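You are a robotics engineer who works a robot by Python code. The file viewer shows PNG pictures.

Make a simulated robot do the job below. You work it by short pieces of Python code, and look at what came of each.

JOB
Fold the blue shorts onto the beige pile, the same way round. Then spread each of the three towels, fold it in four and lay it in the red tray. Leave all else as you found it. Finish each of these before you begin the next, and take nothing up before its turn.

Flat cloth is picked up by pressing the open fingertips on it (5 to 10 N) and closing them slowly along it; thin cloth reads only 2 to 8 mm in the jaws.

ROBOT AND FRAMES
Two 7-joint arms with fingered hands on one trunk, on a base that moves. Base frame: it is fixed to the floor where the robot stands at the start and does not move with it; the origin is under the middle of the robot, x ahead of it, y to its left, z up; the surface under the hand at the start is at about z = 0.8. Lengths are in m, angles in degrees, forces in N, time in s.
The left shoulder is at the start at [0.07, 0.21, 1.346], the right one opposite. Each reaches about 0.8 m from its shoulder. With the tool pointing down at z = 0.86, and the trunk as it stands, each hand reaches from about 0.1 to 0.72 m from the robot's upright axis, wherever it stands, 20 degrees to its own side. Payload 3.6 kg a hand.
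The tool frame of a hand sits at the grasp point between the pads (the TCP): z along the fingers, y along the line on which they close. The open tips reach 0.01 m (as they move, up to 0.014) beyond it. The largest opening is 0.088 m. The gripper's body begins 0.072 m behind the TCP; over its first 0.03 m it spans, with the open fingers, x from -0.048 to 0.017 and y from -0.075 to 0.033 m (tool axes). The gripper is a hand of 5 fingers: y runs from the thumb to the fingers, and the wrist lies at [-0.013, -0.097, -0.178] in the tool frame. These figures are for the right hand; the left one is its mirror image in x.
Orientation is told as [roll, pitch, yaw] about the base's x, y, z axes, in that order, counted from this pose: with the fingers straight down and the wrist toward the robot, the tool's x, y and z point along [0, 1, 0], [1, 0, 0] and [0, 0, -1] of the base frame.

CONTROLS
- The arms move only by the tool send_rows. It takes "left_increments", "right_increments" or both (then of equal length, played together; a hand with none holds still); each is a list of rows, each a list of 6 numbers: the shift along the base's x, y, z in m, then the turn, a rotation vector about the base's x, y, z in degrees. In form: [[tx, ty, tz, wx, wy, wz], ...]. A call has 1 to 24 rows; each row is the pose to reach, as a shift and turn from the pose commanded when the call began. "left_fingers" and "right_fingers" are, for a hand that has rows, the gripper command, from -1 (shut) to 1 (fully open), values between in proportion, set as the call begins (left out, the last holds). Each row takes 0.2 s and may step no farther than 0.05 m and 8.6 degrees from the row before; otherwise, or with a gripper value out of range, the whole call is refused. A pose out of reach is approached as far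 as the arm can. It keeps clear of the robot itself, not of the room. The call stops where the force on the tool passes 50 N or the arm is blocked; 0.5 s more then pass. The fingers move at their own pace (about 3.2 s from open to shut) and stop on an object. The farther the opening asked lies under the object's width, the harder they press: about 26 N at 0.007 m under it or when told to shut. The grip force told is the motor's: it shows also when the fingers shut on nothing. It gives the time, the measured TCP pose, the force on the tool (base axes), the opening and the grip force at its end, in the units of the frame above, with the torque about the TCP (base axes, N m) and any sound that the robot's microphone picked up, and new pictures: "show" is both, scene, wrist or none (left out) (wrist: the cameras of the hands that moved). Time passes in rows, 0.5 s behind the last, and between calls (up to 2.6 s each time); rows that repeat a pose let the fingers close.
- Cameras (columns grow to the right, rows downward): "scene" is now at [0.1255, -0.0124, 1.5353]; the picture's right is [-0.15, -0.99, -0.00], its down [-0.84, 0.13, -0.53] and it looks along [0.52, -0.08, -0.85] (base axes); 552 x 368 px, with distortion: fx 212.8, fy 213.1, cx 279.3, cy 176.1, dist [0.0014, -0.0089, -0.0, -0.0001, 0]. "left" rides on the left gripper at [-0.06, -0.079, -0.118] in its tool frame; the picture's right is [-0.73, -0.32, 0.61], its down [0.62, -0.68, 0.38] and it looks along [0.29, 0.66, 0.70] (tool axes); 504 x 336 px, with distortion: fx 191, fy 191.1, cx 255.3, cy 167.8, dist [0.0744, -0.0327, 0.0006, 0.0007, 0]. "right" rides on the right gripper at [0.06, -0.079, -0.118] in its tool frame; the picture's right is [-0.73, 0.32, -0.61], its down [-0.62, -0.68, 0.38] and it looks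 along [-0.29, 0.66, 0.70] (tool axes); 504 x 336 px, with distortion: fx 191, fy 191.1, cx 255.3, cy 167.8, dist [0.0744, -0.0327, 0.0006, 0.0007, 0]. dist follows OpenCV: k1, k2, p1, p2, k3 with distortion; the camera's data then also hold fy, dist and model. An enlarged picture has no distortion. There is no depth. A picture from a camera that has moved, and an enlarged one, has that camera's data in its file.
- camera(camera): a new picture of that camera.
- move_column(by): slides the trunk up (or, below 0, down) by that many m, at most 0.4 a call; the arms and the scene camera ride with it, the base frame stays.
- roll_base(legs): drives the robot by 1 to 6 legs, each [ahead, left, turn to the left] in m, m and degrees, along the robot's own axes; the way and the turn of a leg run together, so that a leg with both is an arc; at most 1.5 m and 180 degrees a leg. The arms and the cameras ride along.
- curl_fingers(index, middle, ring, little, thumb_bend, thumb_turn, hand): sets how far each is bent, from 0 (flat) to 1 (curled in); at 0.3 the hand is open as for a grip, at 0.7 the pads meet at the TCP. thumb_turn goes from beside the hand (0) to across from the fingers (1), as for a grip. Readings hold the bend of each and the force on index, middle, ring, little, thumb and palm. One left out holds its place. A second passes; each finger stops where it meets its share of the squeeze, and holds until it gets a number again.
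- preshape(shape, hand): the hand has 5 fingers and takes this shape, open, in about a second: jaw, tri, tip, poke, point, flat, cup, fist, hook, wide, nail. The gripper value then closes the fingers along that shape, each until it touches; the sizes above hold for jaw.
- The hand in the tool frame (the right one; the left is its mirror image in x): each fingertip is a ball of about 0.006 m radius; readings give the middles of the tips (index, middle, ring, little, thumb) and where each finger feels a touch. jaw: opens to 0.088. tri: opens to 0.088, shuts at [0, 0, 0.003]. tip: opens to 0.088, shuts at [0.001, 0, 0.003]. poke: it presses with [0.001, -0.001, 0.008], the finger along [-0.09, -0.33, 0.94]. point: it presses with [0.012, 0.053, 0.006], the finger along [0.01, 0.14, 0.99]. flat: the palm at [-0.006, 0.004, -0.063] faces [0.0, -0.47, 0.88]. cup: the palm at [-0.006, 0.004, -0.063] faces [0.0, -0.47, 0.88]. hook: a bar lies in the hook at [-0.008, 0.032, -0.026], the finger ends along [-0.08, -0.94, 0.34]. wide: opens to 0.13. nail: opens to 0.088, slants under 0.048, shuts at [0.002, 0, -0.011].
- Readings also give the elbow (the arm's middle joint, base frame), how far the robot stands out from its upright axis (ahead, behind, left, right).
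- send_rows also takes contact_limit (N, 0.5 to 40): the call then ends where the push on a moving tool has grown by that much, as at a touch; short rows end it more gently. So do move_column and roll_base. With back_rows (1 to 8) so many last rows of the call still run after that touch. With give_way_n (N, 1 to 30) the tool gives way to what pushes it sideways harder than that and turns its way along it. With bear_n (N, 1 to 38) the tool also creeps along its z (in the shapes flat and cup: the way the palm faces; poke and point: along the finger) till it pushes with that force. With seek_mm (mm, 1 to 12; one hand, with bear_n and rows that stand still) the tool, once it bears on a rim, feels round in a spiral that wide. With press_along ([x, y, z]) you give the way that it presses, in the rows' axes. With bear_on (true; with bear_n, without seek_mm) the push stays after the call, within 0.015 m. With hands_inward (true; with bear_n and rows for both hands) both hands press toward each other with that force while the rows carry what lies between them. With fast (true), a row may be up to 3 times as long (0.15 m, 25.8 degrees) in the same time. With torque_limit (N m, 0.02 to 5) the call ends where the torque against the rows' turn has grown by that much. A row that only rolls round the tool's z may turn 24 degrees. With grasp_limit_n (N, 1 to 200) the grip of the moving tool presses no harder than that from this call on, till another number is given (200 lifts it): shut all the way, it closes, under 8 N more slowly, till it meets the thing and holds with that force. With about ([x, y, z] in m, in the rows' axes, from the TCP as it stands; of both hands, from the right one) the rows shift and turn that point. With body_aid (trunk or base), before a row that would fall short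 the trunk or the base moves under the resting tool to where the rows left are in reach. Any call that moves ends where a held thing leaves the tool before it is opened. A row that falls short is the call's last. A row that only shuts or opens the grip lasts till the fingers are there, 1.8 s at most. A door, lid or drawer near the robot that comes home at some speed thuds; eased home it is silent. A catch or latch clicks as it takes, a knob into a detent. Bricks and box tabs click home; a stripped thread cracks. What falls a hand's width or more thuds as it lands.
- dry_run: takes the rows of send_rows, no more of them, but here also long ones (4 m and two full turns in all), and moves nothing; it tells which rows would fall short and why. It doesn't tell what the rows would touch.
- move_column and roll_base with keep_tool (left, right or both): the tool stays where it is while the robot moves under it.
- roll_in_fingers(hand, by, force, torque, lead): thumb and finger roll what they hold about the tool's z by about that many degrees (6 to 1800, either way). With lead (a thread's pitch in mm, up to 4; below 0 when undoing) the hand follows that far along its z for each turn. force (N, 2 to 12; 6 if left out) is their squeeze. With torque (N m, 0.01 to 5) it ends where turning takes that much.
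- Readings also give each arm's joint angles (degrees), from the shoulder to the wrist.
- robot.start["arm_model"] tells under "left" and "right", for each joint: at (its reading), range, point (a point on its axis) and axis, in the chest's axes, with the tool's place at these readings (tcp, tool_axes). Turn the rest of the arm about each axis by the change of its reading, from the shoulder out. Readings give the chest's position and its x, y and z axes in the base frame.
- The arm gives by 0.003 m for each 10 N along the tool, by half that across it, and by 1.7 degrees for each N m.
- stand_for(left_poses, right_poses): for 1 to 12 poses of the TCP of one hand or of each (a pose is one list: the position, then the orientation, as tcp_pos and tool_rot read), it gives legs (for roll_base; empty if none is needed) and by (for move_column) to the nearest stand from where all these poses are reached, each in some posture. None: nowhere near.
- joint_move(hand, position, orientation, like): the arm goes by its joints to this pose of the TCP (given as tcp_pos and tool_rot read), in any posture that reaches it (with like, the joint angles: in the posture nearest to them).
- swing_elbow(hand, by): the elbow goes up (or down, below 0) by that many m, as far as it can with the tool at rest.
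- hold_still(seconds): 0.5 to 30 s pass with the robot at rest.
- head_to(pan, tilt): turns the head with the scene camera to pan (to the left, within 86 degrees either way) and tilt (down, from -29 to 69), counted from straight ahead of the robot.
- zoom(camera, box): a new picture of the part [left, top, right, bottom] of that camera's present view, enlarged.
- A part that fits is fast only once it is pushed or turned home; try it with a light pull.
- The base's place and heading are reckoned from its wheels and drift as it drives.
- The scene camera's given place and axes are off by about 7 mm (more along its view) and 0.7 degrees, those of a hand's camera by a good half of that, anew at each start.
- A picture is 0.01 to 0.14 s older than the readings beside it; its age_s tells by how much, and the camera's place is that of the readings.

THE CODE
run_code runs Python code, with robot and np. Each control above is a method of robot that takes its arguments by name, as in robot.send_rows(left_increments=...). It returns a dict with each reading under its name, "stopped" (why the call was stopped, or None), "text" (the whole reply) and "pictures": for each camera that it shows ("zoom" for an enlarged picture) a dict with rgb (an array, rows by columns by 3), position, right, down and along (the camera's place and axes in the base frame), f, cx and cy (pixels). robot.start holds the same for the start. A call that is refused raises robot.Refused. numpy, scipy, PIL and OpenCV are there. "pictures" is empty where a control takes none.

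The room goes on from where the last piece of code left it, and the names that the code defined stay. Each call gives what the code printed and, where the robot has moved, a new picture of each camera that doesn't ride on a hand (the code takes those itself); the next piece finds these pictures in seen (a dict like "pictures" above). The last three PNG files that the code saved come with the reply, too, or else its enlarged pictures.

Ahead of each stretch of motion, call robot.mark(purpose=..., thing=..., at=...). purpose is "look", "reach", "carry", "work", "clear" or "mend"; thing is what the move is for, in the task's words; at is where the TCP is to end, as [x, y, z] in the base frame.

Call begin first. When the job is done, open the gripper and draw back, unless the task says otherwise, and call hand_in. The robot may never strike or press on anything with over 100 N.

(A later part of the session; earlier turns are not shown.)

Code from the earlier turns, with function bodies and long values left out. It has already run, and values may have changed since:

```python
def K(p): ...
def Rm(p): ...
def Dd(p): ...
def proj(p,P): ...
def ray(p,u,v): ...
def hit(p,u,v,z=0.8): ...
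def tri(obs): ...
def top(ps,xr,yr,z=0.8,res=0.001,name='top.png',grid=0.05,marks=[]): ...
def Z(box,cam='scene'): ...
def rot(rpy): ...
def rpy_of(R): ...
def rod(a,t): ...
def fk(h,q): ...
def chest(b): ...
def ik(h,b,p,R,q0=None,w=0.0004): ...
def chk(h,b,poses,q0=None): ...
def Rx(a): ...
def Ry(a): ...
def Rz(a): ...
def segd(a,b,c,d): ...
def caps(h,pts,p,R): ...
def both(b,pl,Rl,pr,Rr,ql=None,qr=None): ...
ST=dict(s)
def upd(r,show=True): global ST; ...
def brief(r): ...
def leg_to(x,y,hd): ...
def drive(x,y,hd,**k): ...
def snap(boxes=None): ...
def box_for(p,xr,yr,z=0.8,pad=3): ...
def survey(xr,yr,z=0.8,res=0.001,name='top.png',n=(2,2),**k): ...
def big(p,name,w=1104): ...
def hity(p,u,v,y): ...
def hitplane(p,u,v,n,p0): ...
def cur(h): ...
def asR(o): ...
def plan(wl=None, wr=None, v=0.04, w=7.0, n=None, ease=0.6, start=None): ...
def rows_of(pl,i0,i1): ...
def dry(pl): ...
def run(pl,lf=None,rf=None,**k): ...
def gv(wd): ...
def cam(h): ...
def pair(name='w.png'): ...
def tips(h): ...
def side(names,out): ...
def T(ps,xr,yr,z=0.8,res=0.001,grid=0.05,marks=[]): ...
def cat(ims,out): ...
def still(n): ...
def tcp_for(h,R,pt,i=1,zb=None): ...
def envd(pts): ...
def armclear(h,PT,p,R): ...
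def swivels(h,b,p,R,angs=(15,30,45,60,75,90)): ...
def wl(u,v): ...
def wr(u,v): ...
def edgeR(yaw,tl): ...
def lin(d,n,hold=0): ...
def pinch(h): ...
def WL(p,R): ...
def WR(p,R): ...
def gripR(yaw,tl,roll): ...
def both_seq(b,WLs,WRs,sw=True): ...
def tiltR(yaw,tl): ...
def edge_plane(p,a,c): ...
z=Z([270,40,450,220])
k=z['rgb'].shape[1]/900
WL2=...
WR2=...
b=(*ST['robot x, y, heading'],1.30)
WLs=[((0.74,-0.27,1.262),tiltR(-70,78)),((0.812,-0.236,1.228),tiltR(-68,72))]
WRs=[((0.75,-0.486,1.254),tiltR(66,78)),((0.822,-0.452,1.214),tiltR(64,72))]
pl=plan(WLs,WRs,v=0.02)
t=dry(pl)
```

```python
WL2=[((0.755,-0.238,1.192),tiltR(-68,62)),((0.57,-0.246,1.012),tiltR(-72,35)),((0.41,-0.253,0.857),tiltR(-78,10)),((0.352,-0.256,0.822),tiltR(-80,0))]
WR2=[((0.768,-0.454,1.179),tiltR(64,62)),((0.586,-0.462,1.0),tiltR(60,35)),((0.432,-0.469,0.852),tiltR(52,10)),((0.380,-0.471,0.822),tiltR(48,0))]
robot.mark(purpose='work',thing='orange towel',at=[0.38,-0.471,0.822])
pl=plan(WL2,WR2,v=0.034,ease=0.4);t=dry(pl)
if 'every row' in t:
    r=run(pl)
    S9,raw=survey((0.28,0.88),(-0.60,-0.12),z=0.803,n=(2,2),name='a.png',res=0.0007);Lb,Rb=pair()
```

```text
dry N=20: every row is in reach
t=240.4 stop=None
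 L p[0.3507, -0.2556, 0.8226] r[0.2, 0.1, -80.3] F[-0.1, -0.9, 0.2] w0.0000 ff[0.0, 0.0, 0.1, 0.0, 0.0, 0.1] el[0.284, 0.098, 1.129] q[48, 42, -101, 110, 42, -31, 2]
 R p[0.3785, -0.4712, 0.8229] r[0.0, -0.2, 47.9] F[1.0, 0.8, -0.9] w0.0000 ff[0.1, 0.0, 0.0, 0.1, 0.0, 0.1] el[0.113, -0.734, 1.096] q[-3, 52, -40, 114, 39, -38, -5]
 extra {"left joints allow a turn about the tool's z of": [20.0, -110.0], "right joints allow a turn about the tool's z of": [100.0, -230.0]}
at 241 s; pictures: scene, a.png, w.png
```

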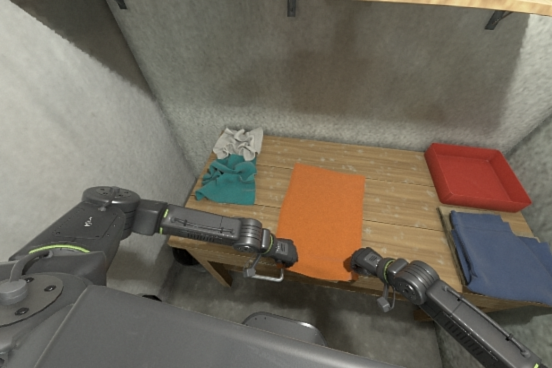

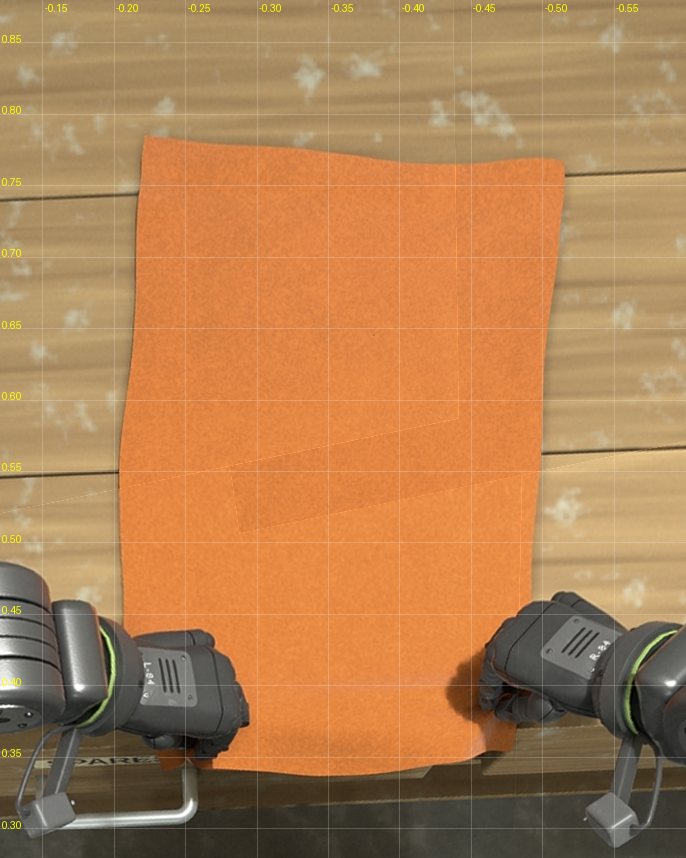

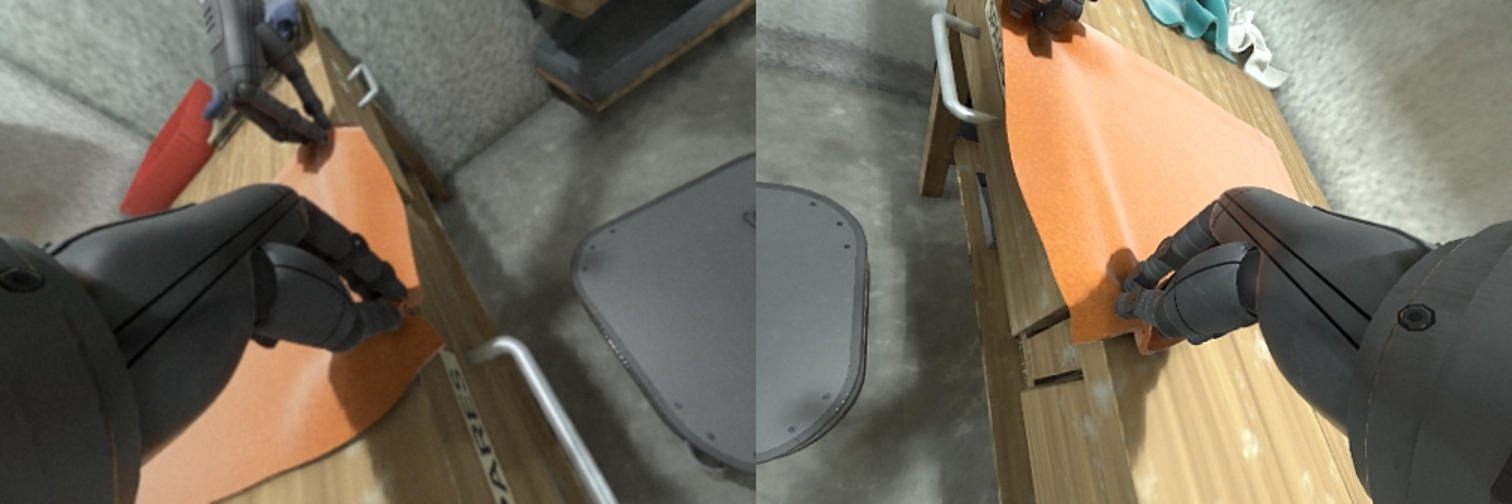

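```python
robot.mark(purpose='clear',thing='orange towel',at=[0.36,-0.471,0.835])
r=upd(robot.send_rows(left_increments=lin((-0.008,0,0),2),right_increments=lin((-0.008,0,0),2)),False)
r=upd(robot.preshape(shape='tri',hand='right'),False)
pL,RL_=cur('left');pR,RR_=cur('right')
pl=plan([(pL+[0,0,0.004],RL_),((0.335,-0.245,0.845),tiltR(-55,8))],[(pR+[0,0,0.008],RR_),((0.35,-0.471,0.845),tiltR(35,8))],n=8)
t=dry(pl)
if 'every row' in t:
    r=run(pl,lf=gv(0.07),rf=gv(0.07))
    S9,raw=survey((0.28,0.88),(-0.60,-0.12),z=0.803,n=(2,2),name='a.png',res=0.0007);Lb,Rb=pair()
```

```text
dry N=8: every row is in reach
t=245.8 stop=None
 L p[0.335, -0.2446, 0.8457] r[6.4, -4.3, -55.0] F[0.0, 0.0, 0.0] w0.0708 ff[0.0, 0.0, 0.0, 0.0, 0.1, 0.0] el[0.195, 0.117, 1.085] q[22, 46, -81, 123, 0, -48, 34]
 R p[0.3503, -0.4696, 0.8457] r[-4.4, -6.1, 35.5] F[0.1, -0.2, -0.4] w0.0700 ff[0.1, 0.1, 0.0, 0.1, 0.1, 0.1] el[0.038, -0.718, 1.087] q[-23, 46, -27, 125, 12, -38, 13]
 extra {"left joints allow a turn about the tool's z of": [230.0, -100.0], "right joints allow a turn about the tool's z of": [60.0, -240.0]}
at 246 s; pictures: scene, a.png, w.png
```

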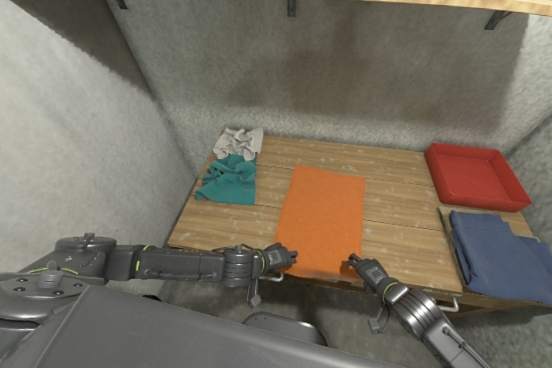

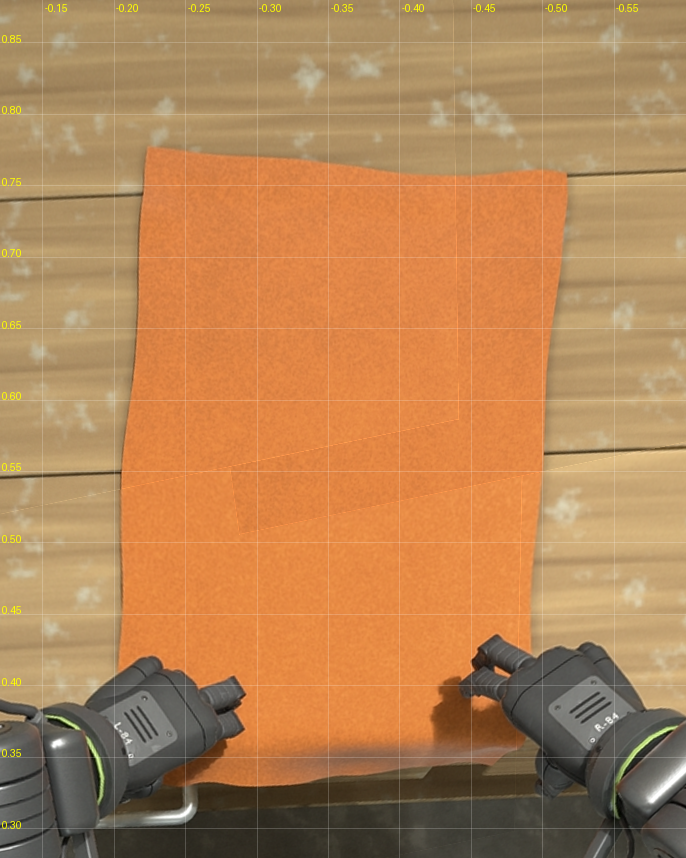

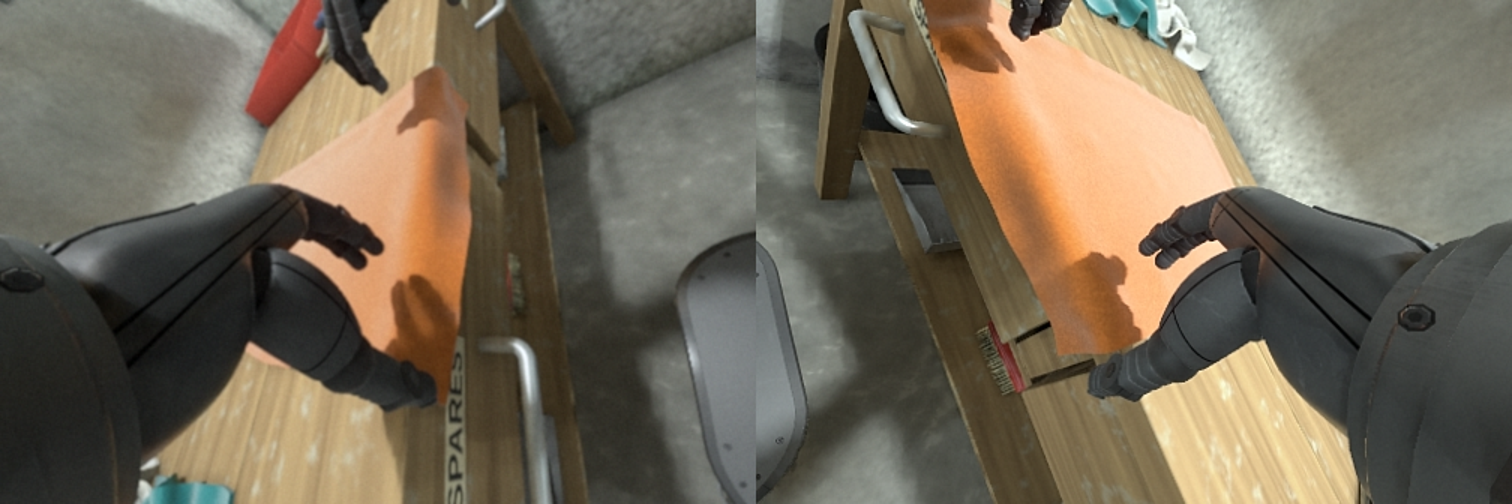

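```python
def sp(ps,x,y,z):
    uv=proj(ps[0],[x,y,z])[0];return (ps[0],uv[0],uv[1])
print('right corner',tri([wr(1057,353),sp(S9,0.3445,-0.467,0.803)]),tri([wr(1057,353),wl(467,106)]))
for uv in((445,400),(462,310),(471,215)):
    print([hit(Lb,uv[0]/1.5,uv[1]/1.5,zz) for zz in(0.76,0.78)])
for y in(-0.24,-0.3): print([hit(*sp(S9,0.331,y,0.803),zz) for zz in(0.76,0.78)])
zl=Z([240,190,340,300],'left');big(zl,'a.png',600)
print('table edge',[hit(Rb,(u-756)/1.5,v/1.5,0.8) for u,v in((1128,400),(1170,500))])
```

```text
right corner [ 0.3564 -0.4791  0.756 ] [ 0.3535 -0.4783  0.7594]
[array([ 0.3551, -0.2015,  0.76  ]), array([ 0.3414, -0.2029,  0.78  ])]
[array([ 0.3447, -0.2636,  0.76  ]), array([ 0.3322, -0.2584,  0.78  ])]
[array([ 0.3409, -0.3448,  0.76  ]), array([ 0.3287, -0.3311,  0.78  ])]
[array([ 0.3414, -0.2377,  0.76  ]), array([ 0.3366, -0.2388,  0.78  ])]
[array([ 0.3414, -0.3014,  0.76  ]), array([ 0.3366, -0.3007,  0.78  ])]
table edge [array([ 0.3626, -0.5208,  0.8   ]), array([ 0.3642, -0.5797,  0.8   ])]
at 246 s; pictures: a.png
```

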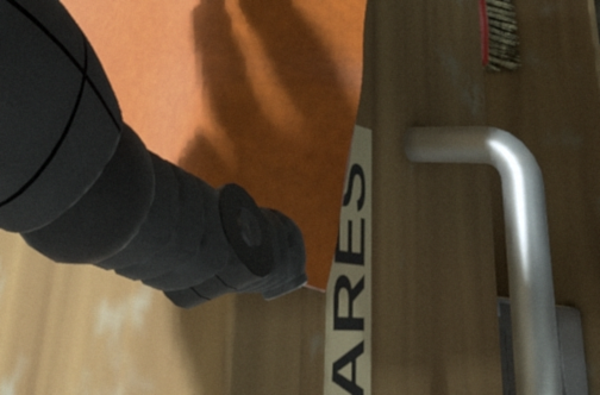

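```python
print('handle',tri([wl(522,350),wr(905,124)]),tri([wl(480,345),wr(945,131)]))
print('edge L cam',[hit(Lb,u/1.5,v/1.5,0.8) for u,v in((392,490),(385,430))])
b=(*ST['robot x, y, heading'],1.30)
RL_=edgeR(-8,40);RR_=edgeR(8,40)
WLs=[((0.315,-0.235,0.825),edgeR(-25,28)),((0.338,-0.23,0.782),RL_)];WRs=[((0.33,-0.467,0.825),edgeR(18,28)),((0.348,-0.464,0.782),RR_)]
both_seq(b,WLs+[((0.335,-0.228,0.803),edgeR(-8,56))],WRs+[((0.345,-0.464,0.803),edgeR(8,56))],True)
pl=plan(WLs,WRs,v=0.02);t=dry(pl)
```

```text
handle [ 0.3325 -0.2464  0.697 ] [ 0.365  -0.2474  0.6989]
edge L cam [array([ 0.3588, -0.1551,  0.8   ]), array([ 0.3699, -0.1805,  0.8   ])]
L 0.000 0.0 [  3  45 -83 114 -64 -52  97] [0.13 0.11 1.06] | R 0.000 0.0 [-44  20 -10 115   2  -3   6] [-0.07 -0.61  1.07] clear 0.162
r d0.37  | 30: j6 8 [-0.09 -0.57  1.07] 0.17 table4 | 45: j6 4 [-0.07 -0.63  1.07] 0.17 table4 | 60: j6 16 [-0.03 -0.68  1.08] 0.13 sh120 | 80: j6 32 [ 0.03 -0.73  1.1 ] 0.09 sh120
L 0.000 0.0 [  1  31 -82  92 -81 -69 116] [0.11 0.05 1.02] | R 0.000 0.0 [-38   6  -7  95   1  21  -1] [-0.06 -0.54  1.04] clear 0.109
r d0.45  | 30: j6 34 [-0.03 -0.62  1.05] 0.13 table4 | 45: j6 43 [ 0.01 -0.66  1.05] 0.13 table4 | 60: j6 52 [ 0.05 -0.69  1.05] 0.13 table4 | 80: j6 66 [ 0.12 -0.7   1.06] 0.13 table4
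L 0.000 0.0 [ -1  28 -83  82 -99 -79 127] [0.11 0.03 1.02] | R 0.000 0.0 [-36   5  -7  85   1  44   0] [-0.05 -0.53  1.04] clear 0.113
r d0.48  | 30: j6 54 [-0.02 -0.61  1.04] 0.14 table4 | 45: j6 60 [ 0.01 -0.64  1.04] 0.14 table4 | 60: j6 68 [ 0.05 -0.67  1.04] 0.14 table4 | 80: j6 80 [ 0.11 -0.69  1.05] 0.14 table4
dry N=10: every row is in reach
at 246 s; pictures: scene
```

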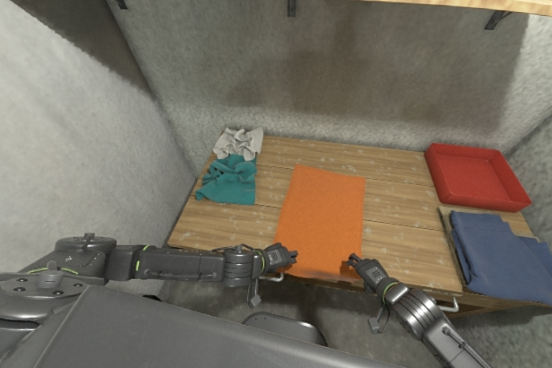

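```python
RL_=edgeR(-8,34);RR_=edgeR(8,34)
WLs=[((0.32,-0.232,0.822),edgeR(-25,25)),((0.335,-0.226,0.787),RL_)];WRs=[((0.335,-0.467,0.822),edgeR(18,25)),((0.345,-0.468,0.787),RR_)]
pl=plan(WLs,WRs,v=0.02);t=dry(pl)
robot.mark(purpose='reach',thing='orange towel',at=[0.368,-0.468,0.785])
if 'every row' in t:
    r=run(pl,lf=gv(0.085),rf=gv(0.085));print(tips('left')[[0,1,4]],tips('right')[[0,1,4]])
    r=upd(robot.send_rows(left_increments=still(4)+lin((0.011,0,0),4),right_increments=still(4)+lin((0.024,0,0),4),bear_n=4.5,press_along=[0,0,-1]))
    print(tips('left')[[0,1,4]],tips('right')[[0,1,4]])
    S9,raw=survey((0.28,0.88),(-0.60,-0.12),z=0.803,n=(2,2),name='a.png',res=0.0007);Lb,Rb=pair()
```

```text
dry N=9: every row is in reach
t=249.0 stop=None
 L p[0.3355, -0.2264, 0.7867] r[0.0, -34.0, -8.3] F[0.6, 0.5, -0.1] w0.0804 ff[0.0, 0.1, 0.0, 0.0, 0.0, 0.1] el[0.033, 0.033, 1.025] q[-18, 27, -55, 98, -86, -48, 106]
 R p[0.3448, -0.4676, 0.7871] r[0.0, -34.5, 7.7] F[-0.9, 2.2, 1.2] w0.0800 ff[0.0, 0.0, 0.0, 0.1, 0.0, 0.0] el[-0.071, -0.524, 1.047] q[-40, 4, -4, 101, -12, 11, 12]
 extra {"left joints allow a turn about the tool's z of": [240.0, -90.0], "right joints allow a turn about the tool's z of": [10.0, -130.0]}
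[[ 0.3758 -0.2395  0.811 ]
 [ 0.3777 -0.2252  0.8102]
 [ 0.2955 -0.2205  0.7586]] [[ 0.3847 -0.4554  0.8119]
 [ 0.3863 -0.4691  0.8121]
 [ 0.3062 -0.4726  0.759 ]]
t=251.2 stop=None
 L p[0.345, -0.2262, 0.7832] r[0.0, -34.5, -8.4] F[-0.6, -0.6, 4.5] w0.0800 ff[0.0, 0.0, 0.1, 0.0, 0.1, 0.1] el[0.039, 0.03, 1.022] q[-17, 26, -55, 96, -86, -47, 106]
 R p[0.3675, -0.4679, 0.7832] r[0.0, -34.7, 7.6] F[-1.1, 1.1, 2.6] w0.0800 ff[0.1, 0.0, 0.0, 0.0, 0.0, 0.2] el[-0.053, -0.5259, 1.035] q[-36, 5, -4, 98, -12, 10, 13]
 extra {"left joints allow a turn about the tool's z of": [240.0, -90.0], "right joints allow a turn about the tool's z of": [10.0, -130.0]}
[[ 0.3841 -0.2385  0.8069]
 [ 0.3877 -0.2241  0.8085]
 [ 0.3053 -0.2202  0.7548]] [[ 0.4074 -0.4558  0.8081]
 [ 0.4103 -0.4694  0.8087]
 [ 0.329  -0.4728  0.755 ]]
at 252 s; pictures: scene, a.png, w.png
```

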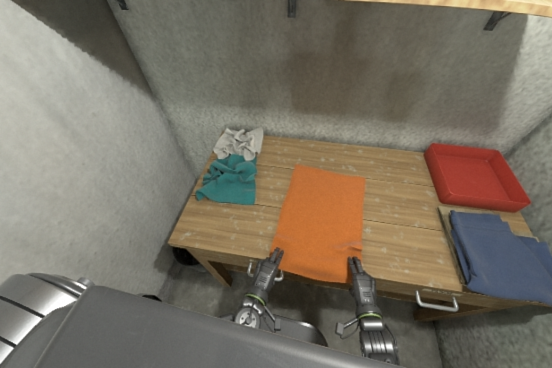

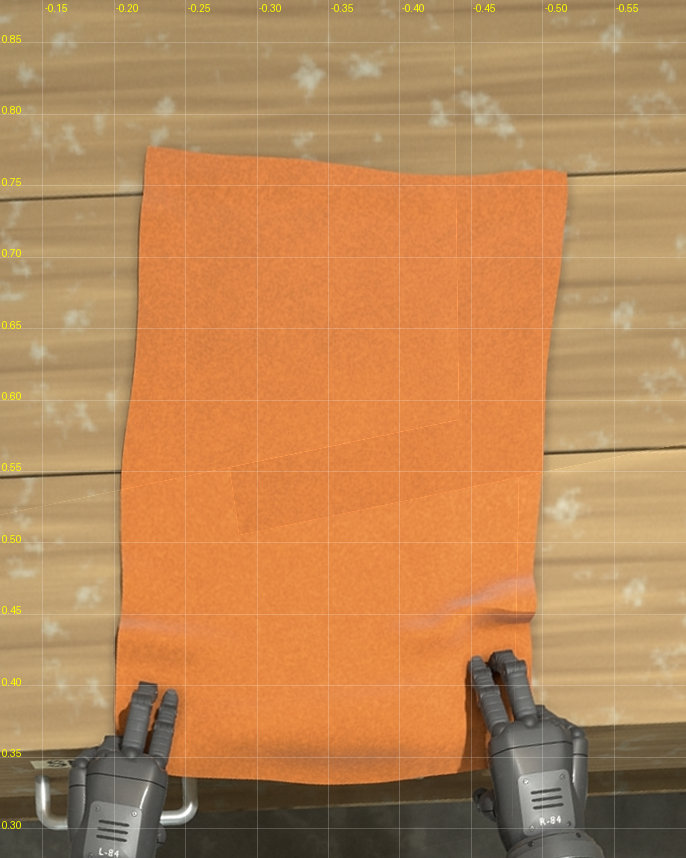

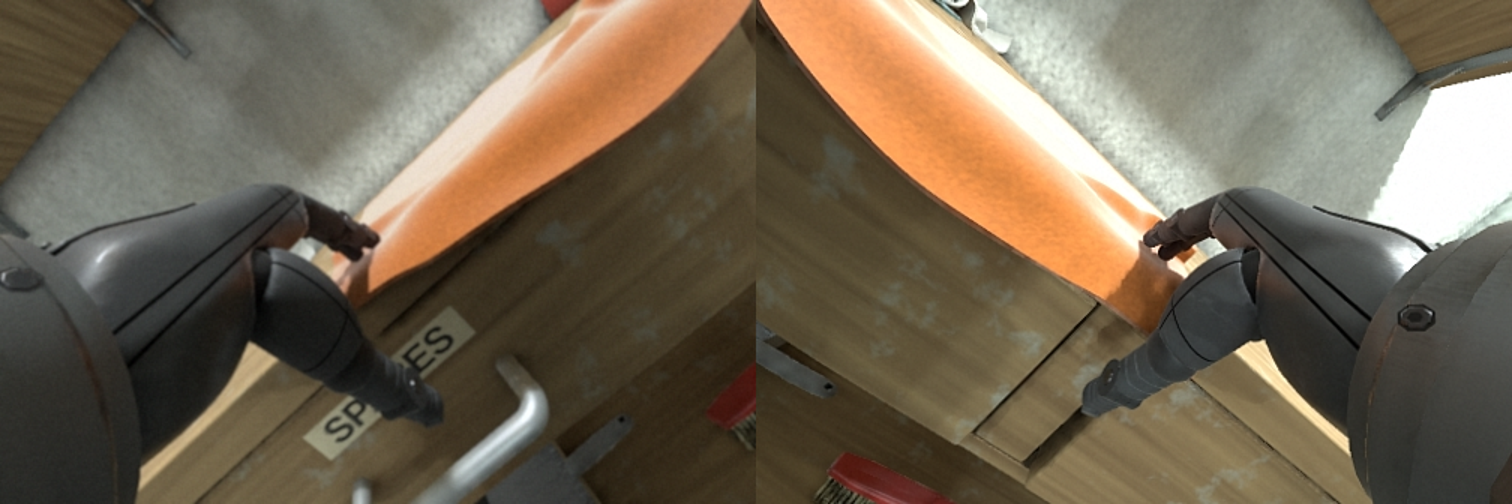

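```python
RLe=edgeR(-8,56);RRe=edgeR(8,56)
pl=plan([((0.345,-0.226,0.793),edgeR(-8,42)),((0.358,-0.226,0.797),RLe)],[((0.362,-0.468,0.793),edgeR(8,42)),((0.366,-0.466,0.797),RRe)],n=6)
t=dry(pl)
robot.mark(purpose='reach',thing='orange towel',at=[0.345,-0.467,0.803])
if 'every row' in t:
    r=run(pl,lf=gv(0.06),rf=gv(0.06));print(tips('left')[[0,1,4]],tips('right')[[0,1,4]])
    Lb,Rb=pair('w0.png')
    r=upd(robot.send_rows(left_increments=lin((-0.023,0.002,0.006),9,3),right_increments=lin((-0.021,-0.002,0.006),9,3),left_fingers=-1,right_fingers=-1))
    print(ST['left_fingertips'],ST['right_fingertips'],r['left_finger_force'],r['right_finger_force'])
    Lb,Rb=pair()
```

```text
dry N=6: every row is in reach
t=253.3 stop=None
 L p[0.3592, -0.2262, 0.7957] r[0.0, -55.9, -7.8] F[1.5, 0.7, -0.8] w0.0600 ff[0.0, 0.1, 0.1, 0.1, 0.0, 0.0] el[0.066, 0.01, 1.01] q[-10, 23, -62, 79, -112, -65, 132]
 R p[0.367, -0.4661, 0.7966] r[0.1, -55.5, 8.1] F[-1.7, 2.0, 1.4] w0.0592 ff[0.0, 0.0, 0.0, 0.0, 0.0, 0.1] el[-0.037, -0.509, 1.026] q[-32, 1, -1, 82, -11, 43, 9]
 extra {"left joints allow a turn about the tool's z of": [140.0, -100.0], "right joints allow a turn about the tool's z of": [20.0, -100.0]}
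[[ 0.3806 -0.2358  0.8245]
 [ 0.3833 -0.2223  0.8238]
 [ 0.3395 -0.2229  0.7638]] [[ 0.389  -0.4561  0.8243]
 [ 0.391  -0.4702  0.8243]
 [ 0.3481 -0.4689  0.7658]]
t=256.3 stop=None
 L p[0.3359, -0.2236, 0.8019] r[0.1, -55.8, -7.9] F[1.9, 0.3, -0.1] w0.0000 ff[0.0, 0.0, 0.1, 0.0, 0.0, 0.0] el[0.052, 0.018, 1.015] q[-13, 24, -63, 82, -113, -67, 131]
 R p[0.3463, -0.4677, 0.8022] r[0.1, -55.5, 8.1] F[-0.6, 2.3, 0.9] w0.0000 ff[0.0, 0.1, 0.0, 0.0, 0.1, 0.1] el[-0.054, -0.51, 1.035] q[-36, 1, -1, 85, -10, 44, 9]
 extra {'left_mean force': [1.77, 0.4, -0.29], 'right_mean force': [-0.53, 2.25, 0.95], "left joints allow a turn about the tool's z of": [140.0, -90.0], "right joints allow a turn about the tool's z of": [20.0, -100.0]}
[[-0.008, 0.001, 0.0034], [0.0065, 0.0021, 0.0033], [0.0211, -0.0068, -0.0488], [0.0299, -0.0071, -0.0537], [-0.0003, -0.0078, 0.0027]] [[0.008, 0.0014, 0.0023], [-0.0096, -0.0023, 0.0031], [-0.0212, -0.0062, -0.0479], [-0.0302, -0.0054, -0.0519], [-0.0004, -0.0009, 0.0032]] 25.7 26.1
at 256 s; pictures: scene, w0.png, w.png
```

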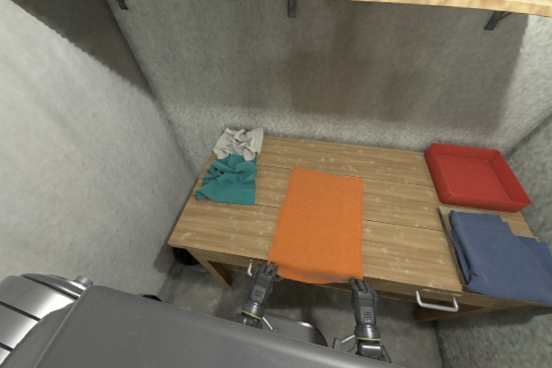

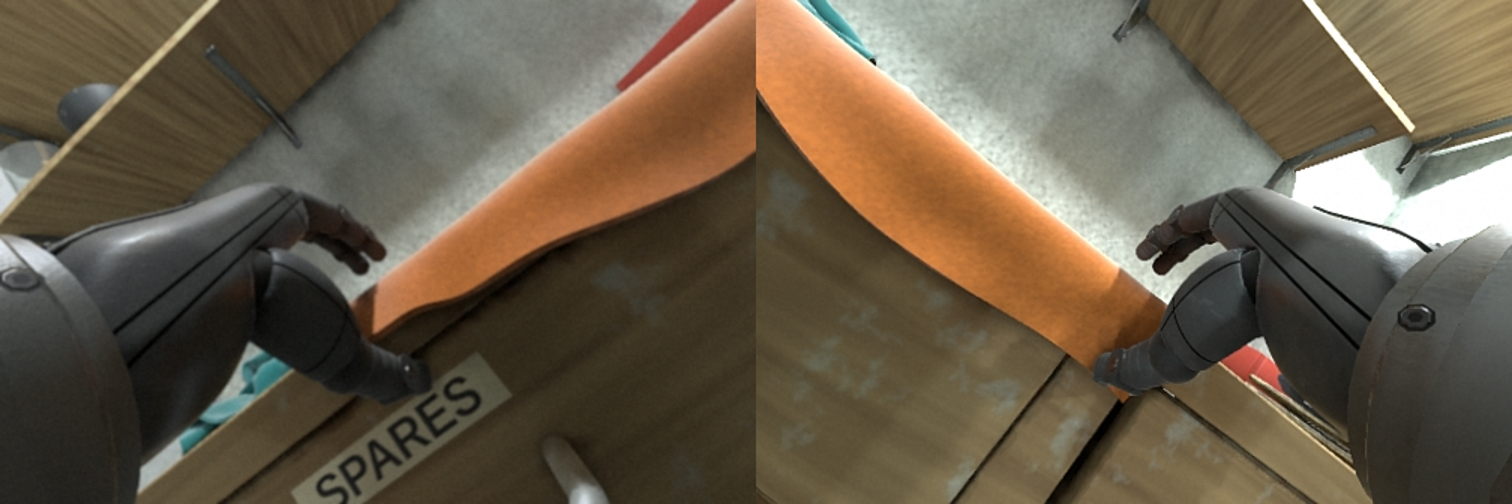

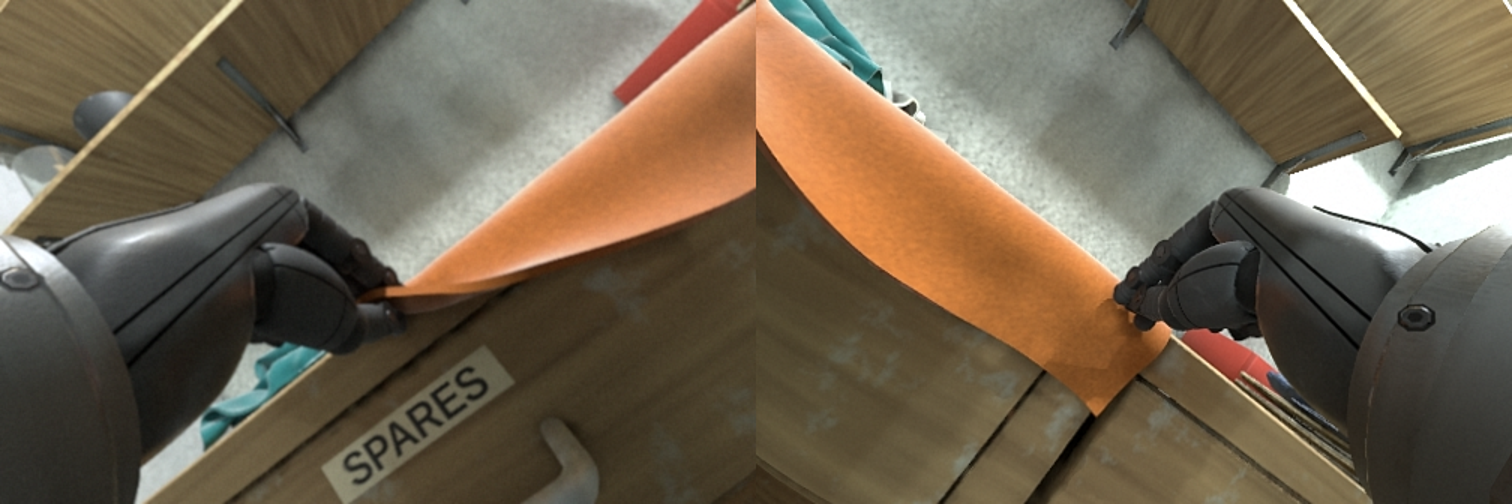

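```python
robot.mark(purpose='mend',thing='orange towel',at=[0.725,-0.48,0.81])
RR_=edgeR(5,25)
pl=plan(None,[((0.345,-0.468,0.83),edgeR(8,50)),((0.52,-0.475,0.88),edgeR(6,35)),((0.68,-0.482,0.84),RR_),((0.70,-0.482,0.814),RR_)],v=0.042)
t=dry(pl)
if 'every row' in t:
    r=run(pl,rf=gv(0.012))
    r=upd(robot.send_rows(right_increments=still(4)+lin((0.025,0.004,0),4),bear_n=4.5,press_along=[0,0,-1]))
    S9,raw=survey((0.28,0.88),(-0.60,-0.12),z=0.803,n=(2,2),name='a.png',res=0.0007);Lb,Rb=pair()
```

```text
dry N=14: every row is in reach
t=259.9 stop=None
 L p[0.336, -0.2235, 0.8018] r[0.1, -55.8, -7.9] F[1.6, 0.1, -0.3] w0.0000 ff[0.1, 0.0, 0.0, 0.1, 0.0, 0.1] el[0.052, 0.018, 1.015] q[-13, 24, -63, 82, -113, -67, 131]
 R p[0.6999, -0.4822, 0.816] r[-0.3, -25.2, 5.2] F[-1.6, 1.1, 4.0] w0.0128 ff[0.0, 0.0, 0.1, 0.0, 0.0, 0.1] el[0.267, -0.538, 1.043] q[27, 8, -17, 49, 3, -12, 13]
 extra {"right joints allow a turn about the tool's z of": [20.0, -10.0]}
t=262.1 stop=None
 L p[0.3363, -0.2236, 0.8017] r[0.1, -55.8, -7.9] F[1.4, 0.3, -0.1] w0.0000 ff[0.1, 0.0, 0.0, 0.0, 0.0, 0.1] el[0.052, 0.018, 1.015] q[-13, 24, -63, 82, -113, -67, 131]
 R p[0.7257, -0.4787, 0.8176] r[-0.3, -25.1, 5.2] F[-1.9, 1.1, 4.1] w0.0136 ff[0.1, 0.0, 0.0, 0.1, 0.1, 0.0] el[0.302, -0.527, 1.068] q[36, 6, -20, 35, 5, -7, 12]
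 extra {"right joints allow a turn about the tool's z of": [0.0, 0.0]}
at 262 s; pictures: scene, a.png, w.png
```

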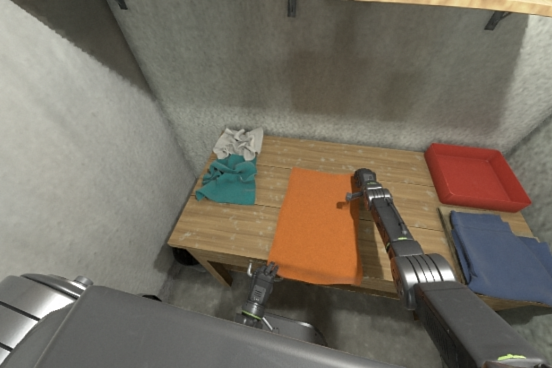

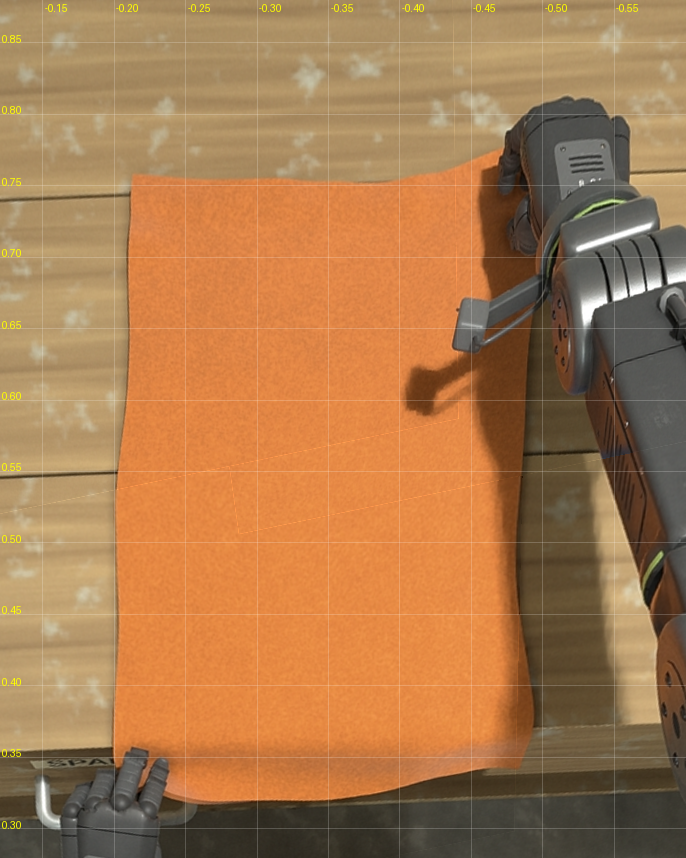

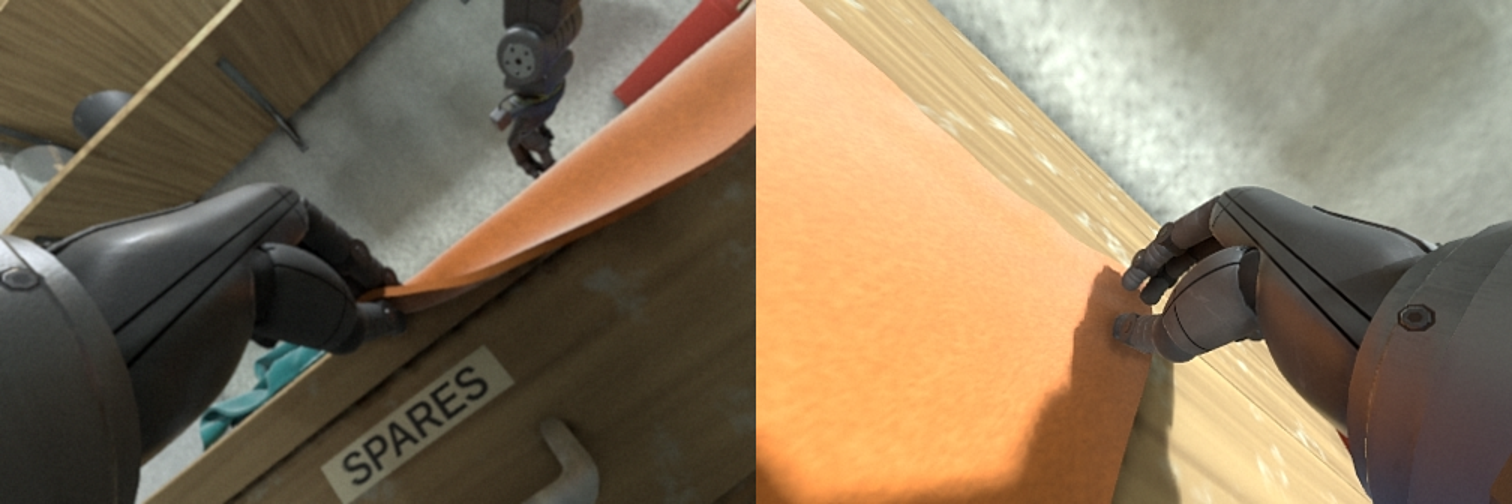

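```python
import inspect
print(ST['text'] if 'text' in ST else ST.keys())
s=robot.camera(camera='scene')['pictures']['scene']
big(s,'s.png',1104)
Lb,Rb=pair()
```

```text
clock: 262.1
left_tcp_pos: [0.3363, -0.2236, 0.8017]
left_tool_rot: [0.1, -55.8, -7.9]
left_contact_force: [1.4, 0.3, -0.1]
left_wrist_torque: [-0.04, -0.13, -0.1]
left_gripper_width: 0.0
left_finger_force: 25.9
left_shape: tri
left_bend: [0.7, 0.71, 1.0, 1.0, 0.7, 1.0]
left_finger forces: [0.1, 0.0, 0.0, 0.0, 0.0, 0.1]
left_fingertips: [[-0.008, 0.001, 0.0034], [0.0065, 0.0021, 0.0033], [0.0217, -0.0034, -0.0552], [0.0312, -0.0052, -0.0595], [-0.0003, -0.0078, 0.0027]]
left_joint angles: [-13.0, 24.2, -63.1, 81.6, -113.1, -67.1, 130.8]
left_elbow: [0.052, 0.018, 1.015]
right_tcp_pos: [0.7257, -0.4787, 0.8176]
right_tool_rot: [-0.3, -25.1, 5.2]
right_contact_force: [-1.9, 1.1, 4.1]
right_wrist_torque: [-0.15, 0.07, -0.15]
right_gripper_width: 0.0136
right_finger_force: 0.0
right_shape: tri
right_bend: [0.64, 0.65, 0.95, 0.96, 0.63, 1.0]
right_finger forces: [0.1, 0.0, 0.0, 0.1, 0.1, 0.0]
right_fingertips: [[0.007, 0.012, 0.0041], [-0.0079, 0.0123, 0.003], [-0.0206, -0.0054, -0.0453], [-0.0304, -0.0068, -0.0523], [0.0002, -0.0134, 0.0023]]
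right_joint angles: [35.7, 5.8, -19.7, 35.4, 4.9, -7.2, 12.4]
right_elbow: [0.302, -0.527, 1.068]
right joints allow a turn about the tool's z of: [0.0, 0.0]
trunk travel left (down, up): [-0.837, 0.103]
robot x, y, heading: [0.0339, -0.2949, -0.3]
stands out: [0.73, 0.27, 0.39, 0.29]
chest position: [0.0337, -0.2936, 1.3008]
chest axes: [[1.0, -0.0053, -0.0005], [0.0053, 1.0, -0.0001], [0.0005, 0.0001, 1.0]]
head pan, tilt: [12.0, 51.9]
at 262 s; pictures: s.png, w.png
```

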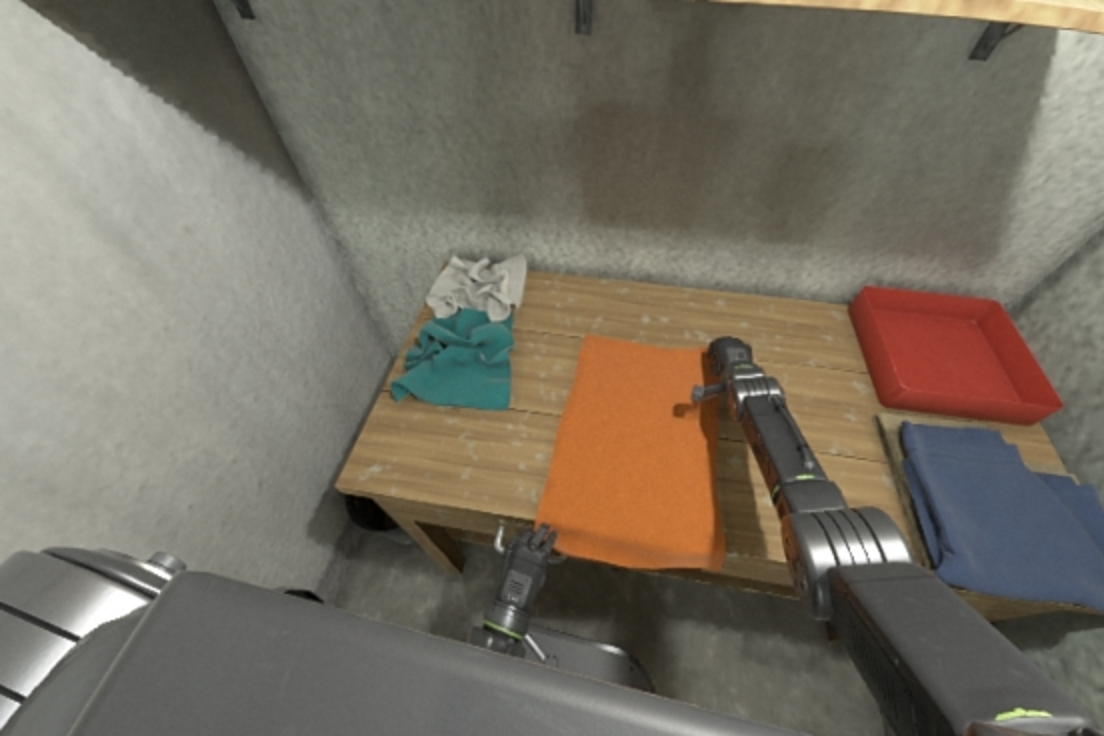

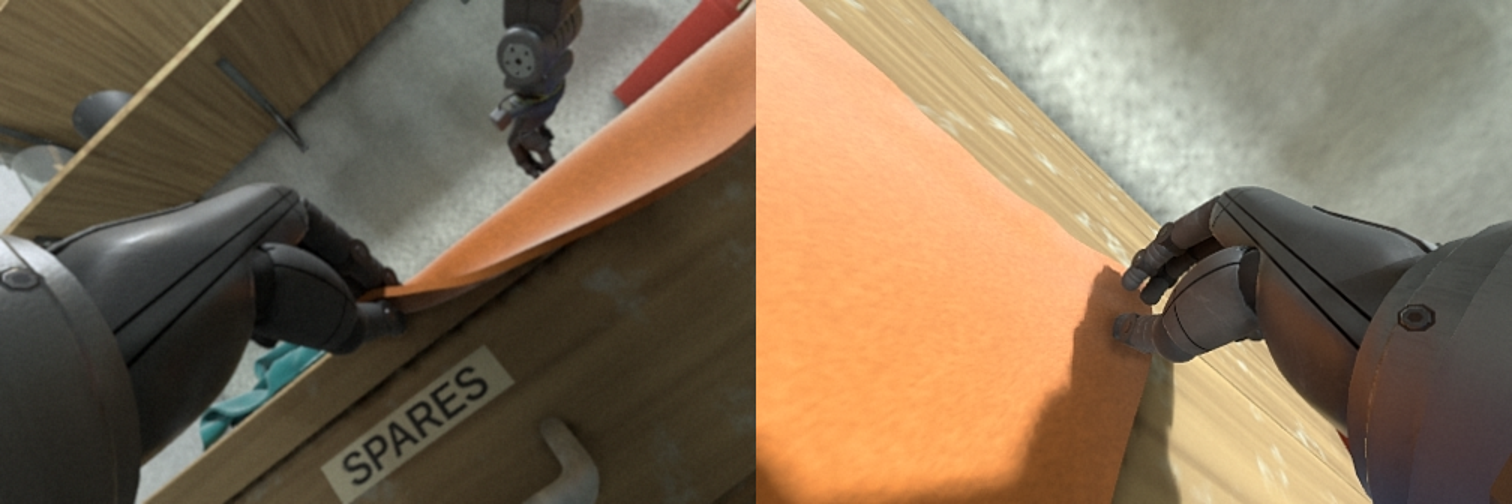

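```python
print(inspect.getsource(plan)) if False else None
z1=Z([255,245,385,305]); big(z1,'z.png',1104)
z2=Z([330,0,504,130],'left'); big(z2,'z2.png',1000)
ps,raw=survey((0.28,0.85),(-0.6,-0.12),z=0.803,res=0.0006)
```

```text
at 262 s; pictures: z.png, z2.png, top.png
```

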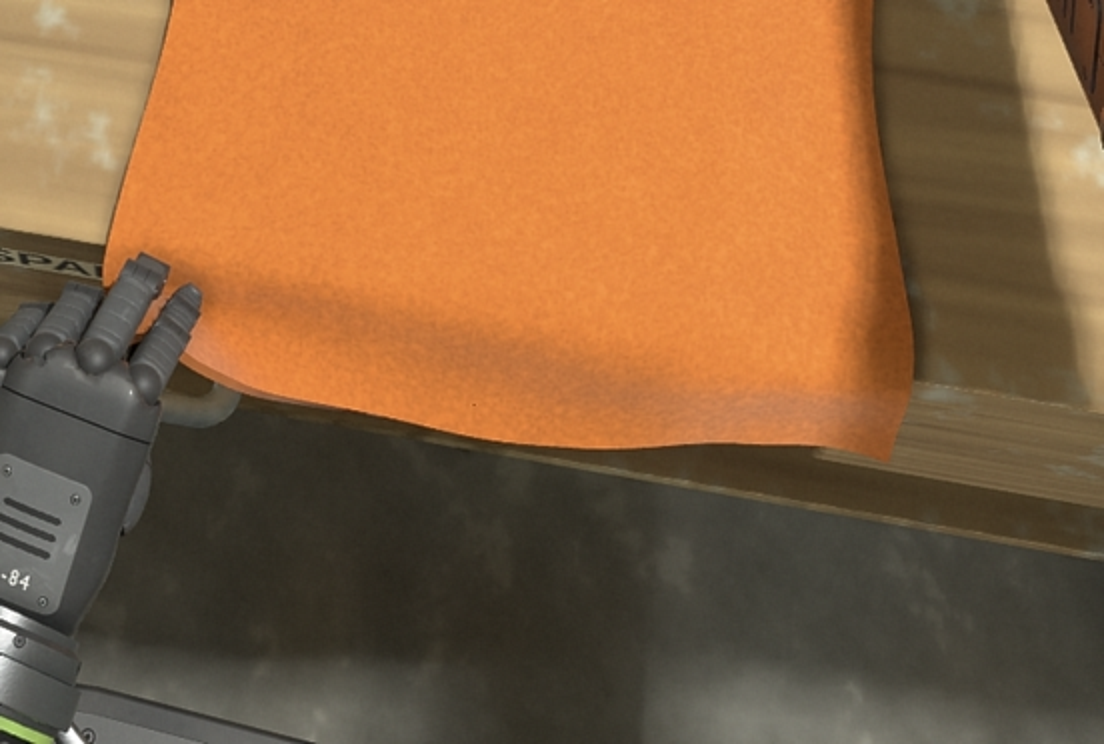

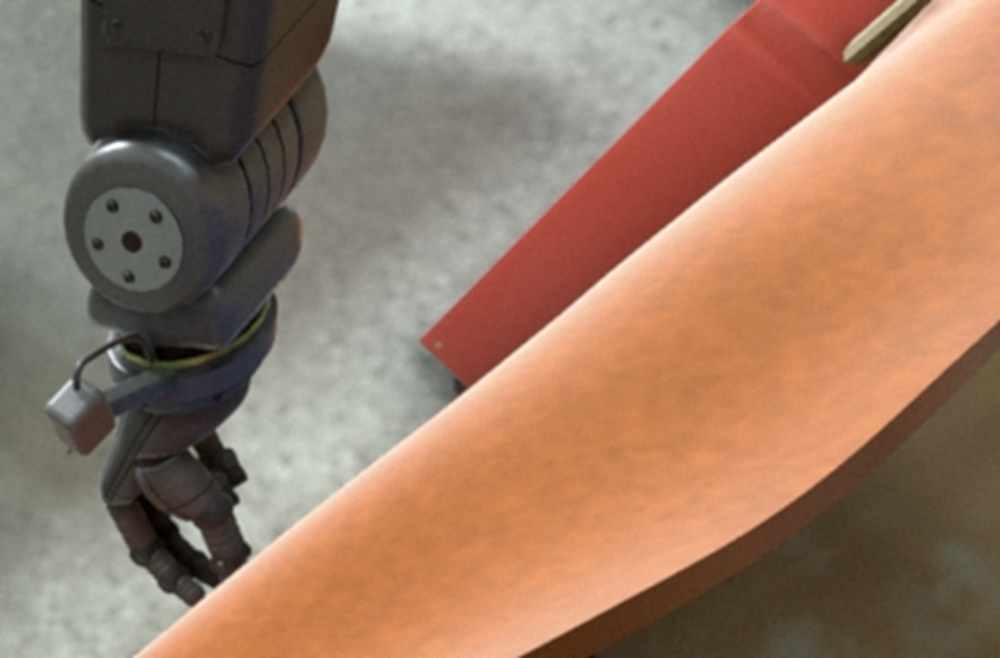

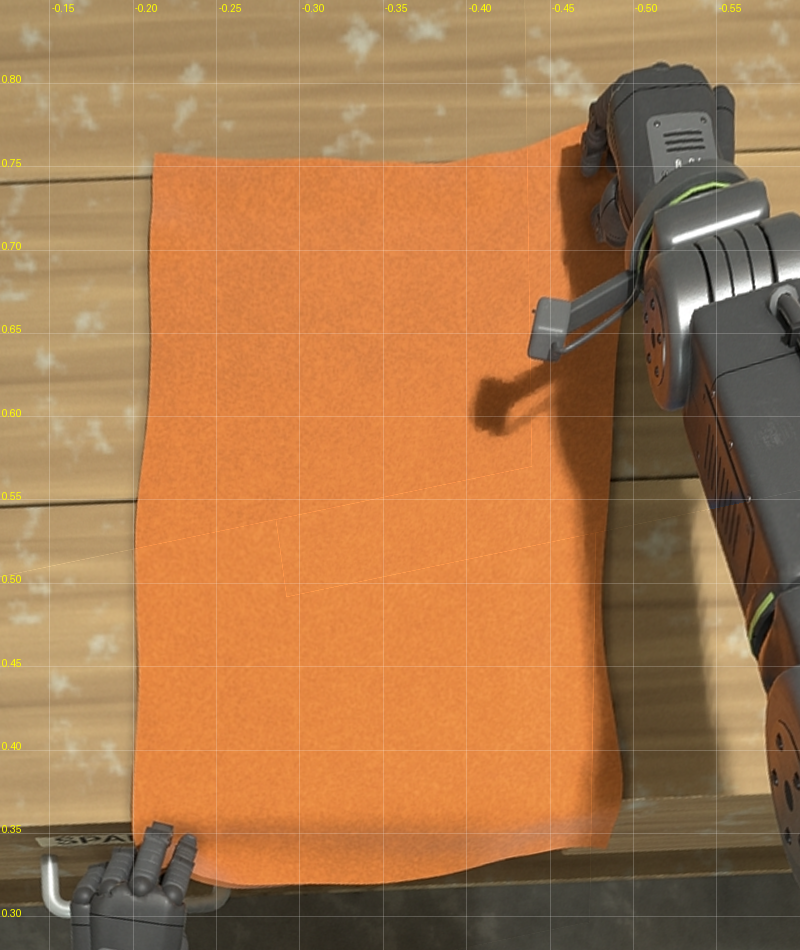

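```python
robot.mark(purpose='reach',thing='orange towel, near right corner',at=[0.366,-0.466,0.797])
Rg=edgeR(8,56)
pl=plan(wr=[((0.715,-0.479,0.85),edgeR(5,27)),((0.55,-0.475,0.885),edgeR(7,42)),((0.38,-0.468,0.865),edgeR(8,54)),((0.325,-0.468,0.825),Rg),((0.33,-0.468,0.793),Rg)],v=0.045)
print(dry(pl))
```

```text
dry N=14: every row is in reach
every row is in reach
at 262 s; pictures: scene
```

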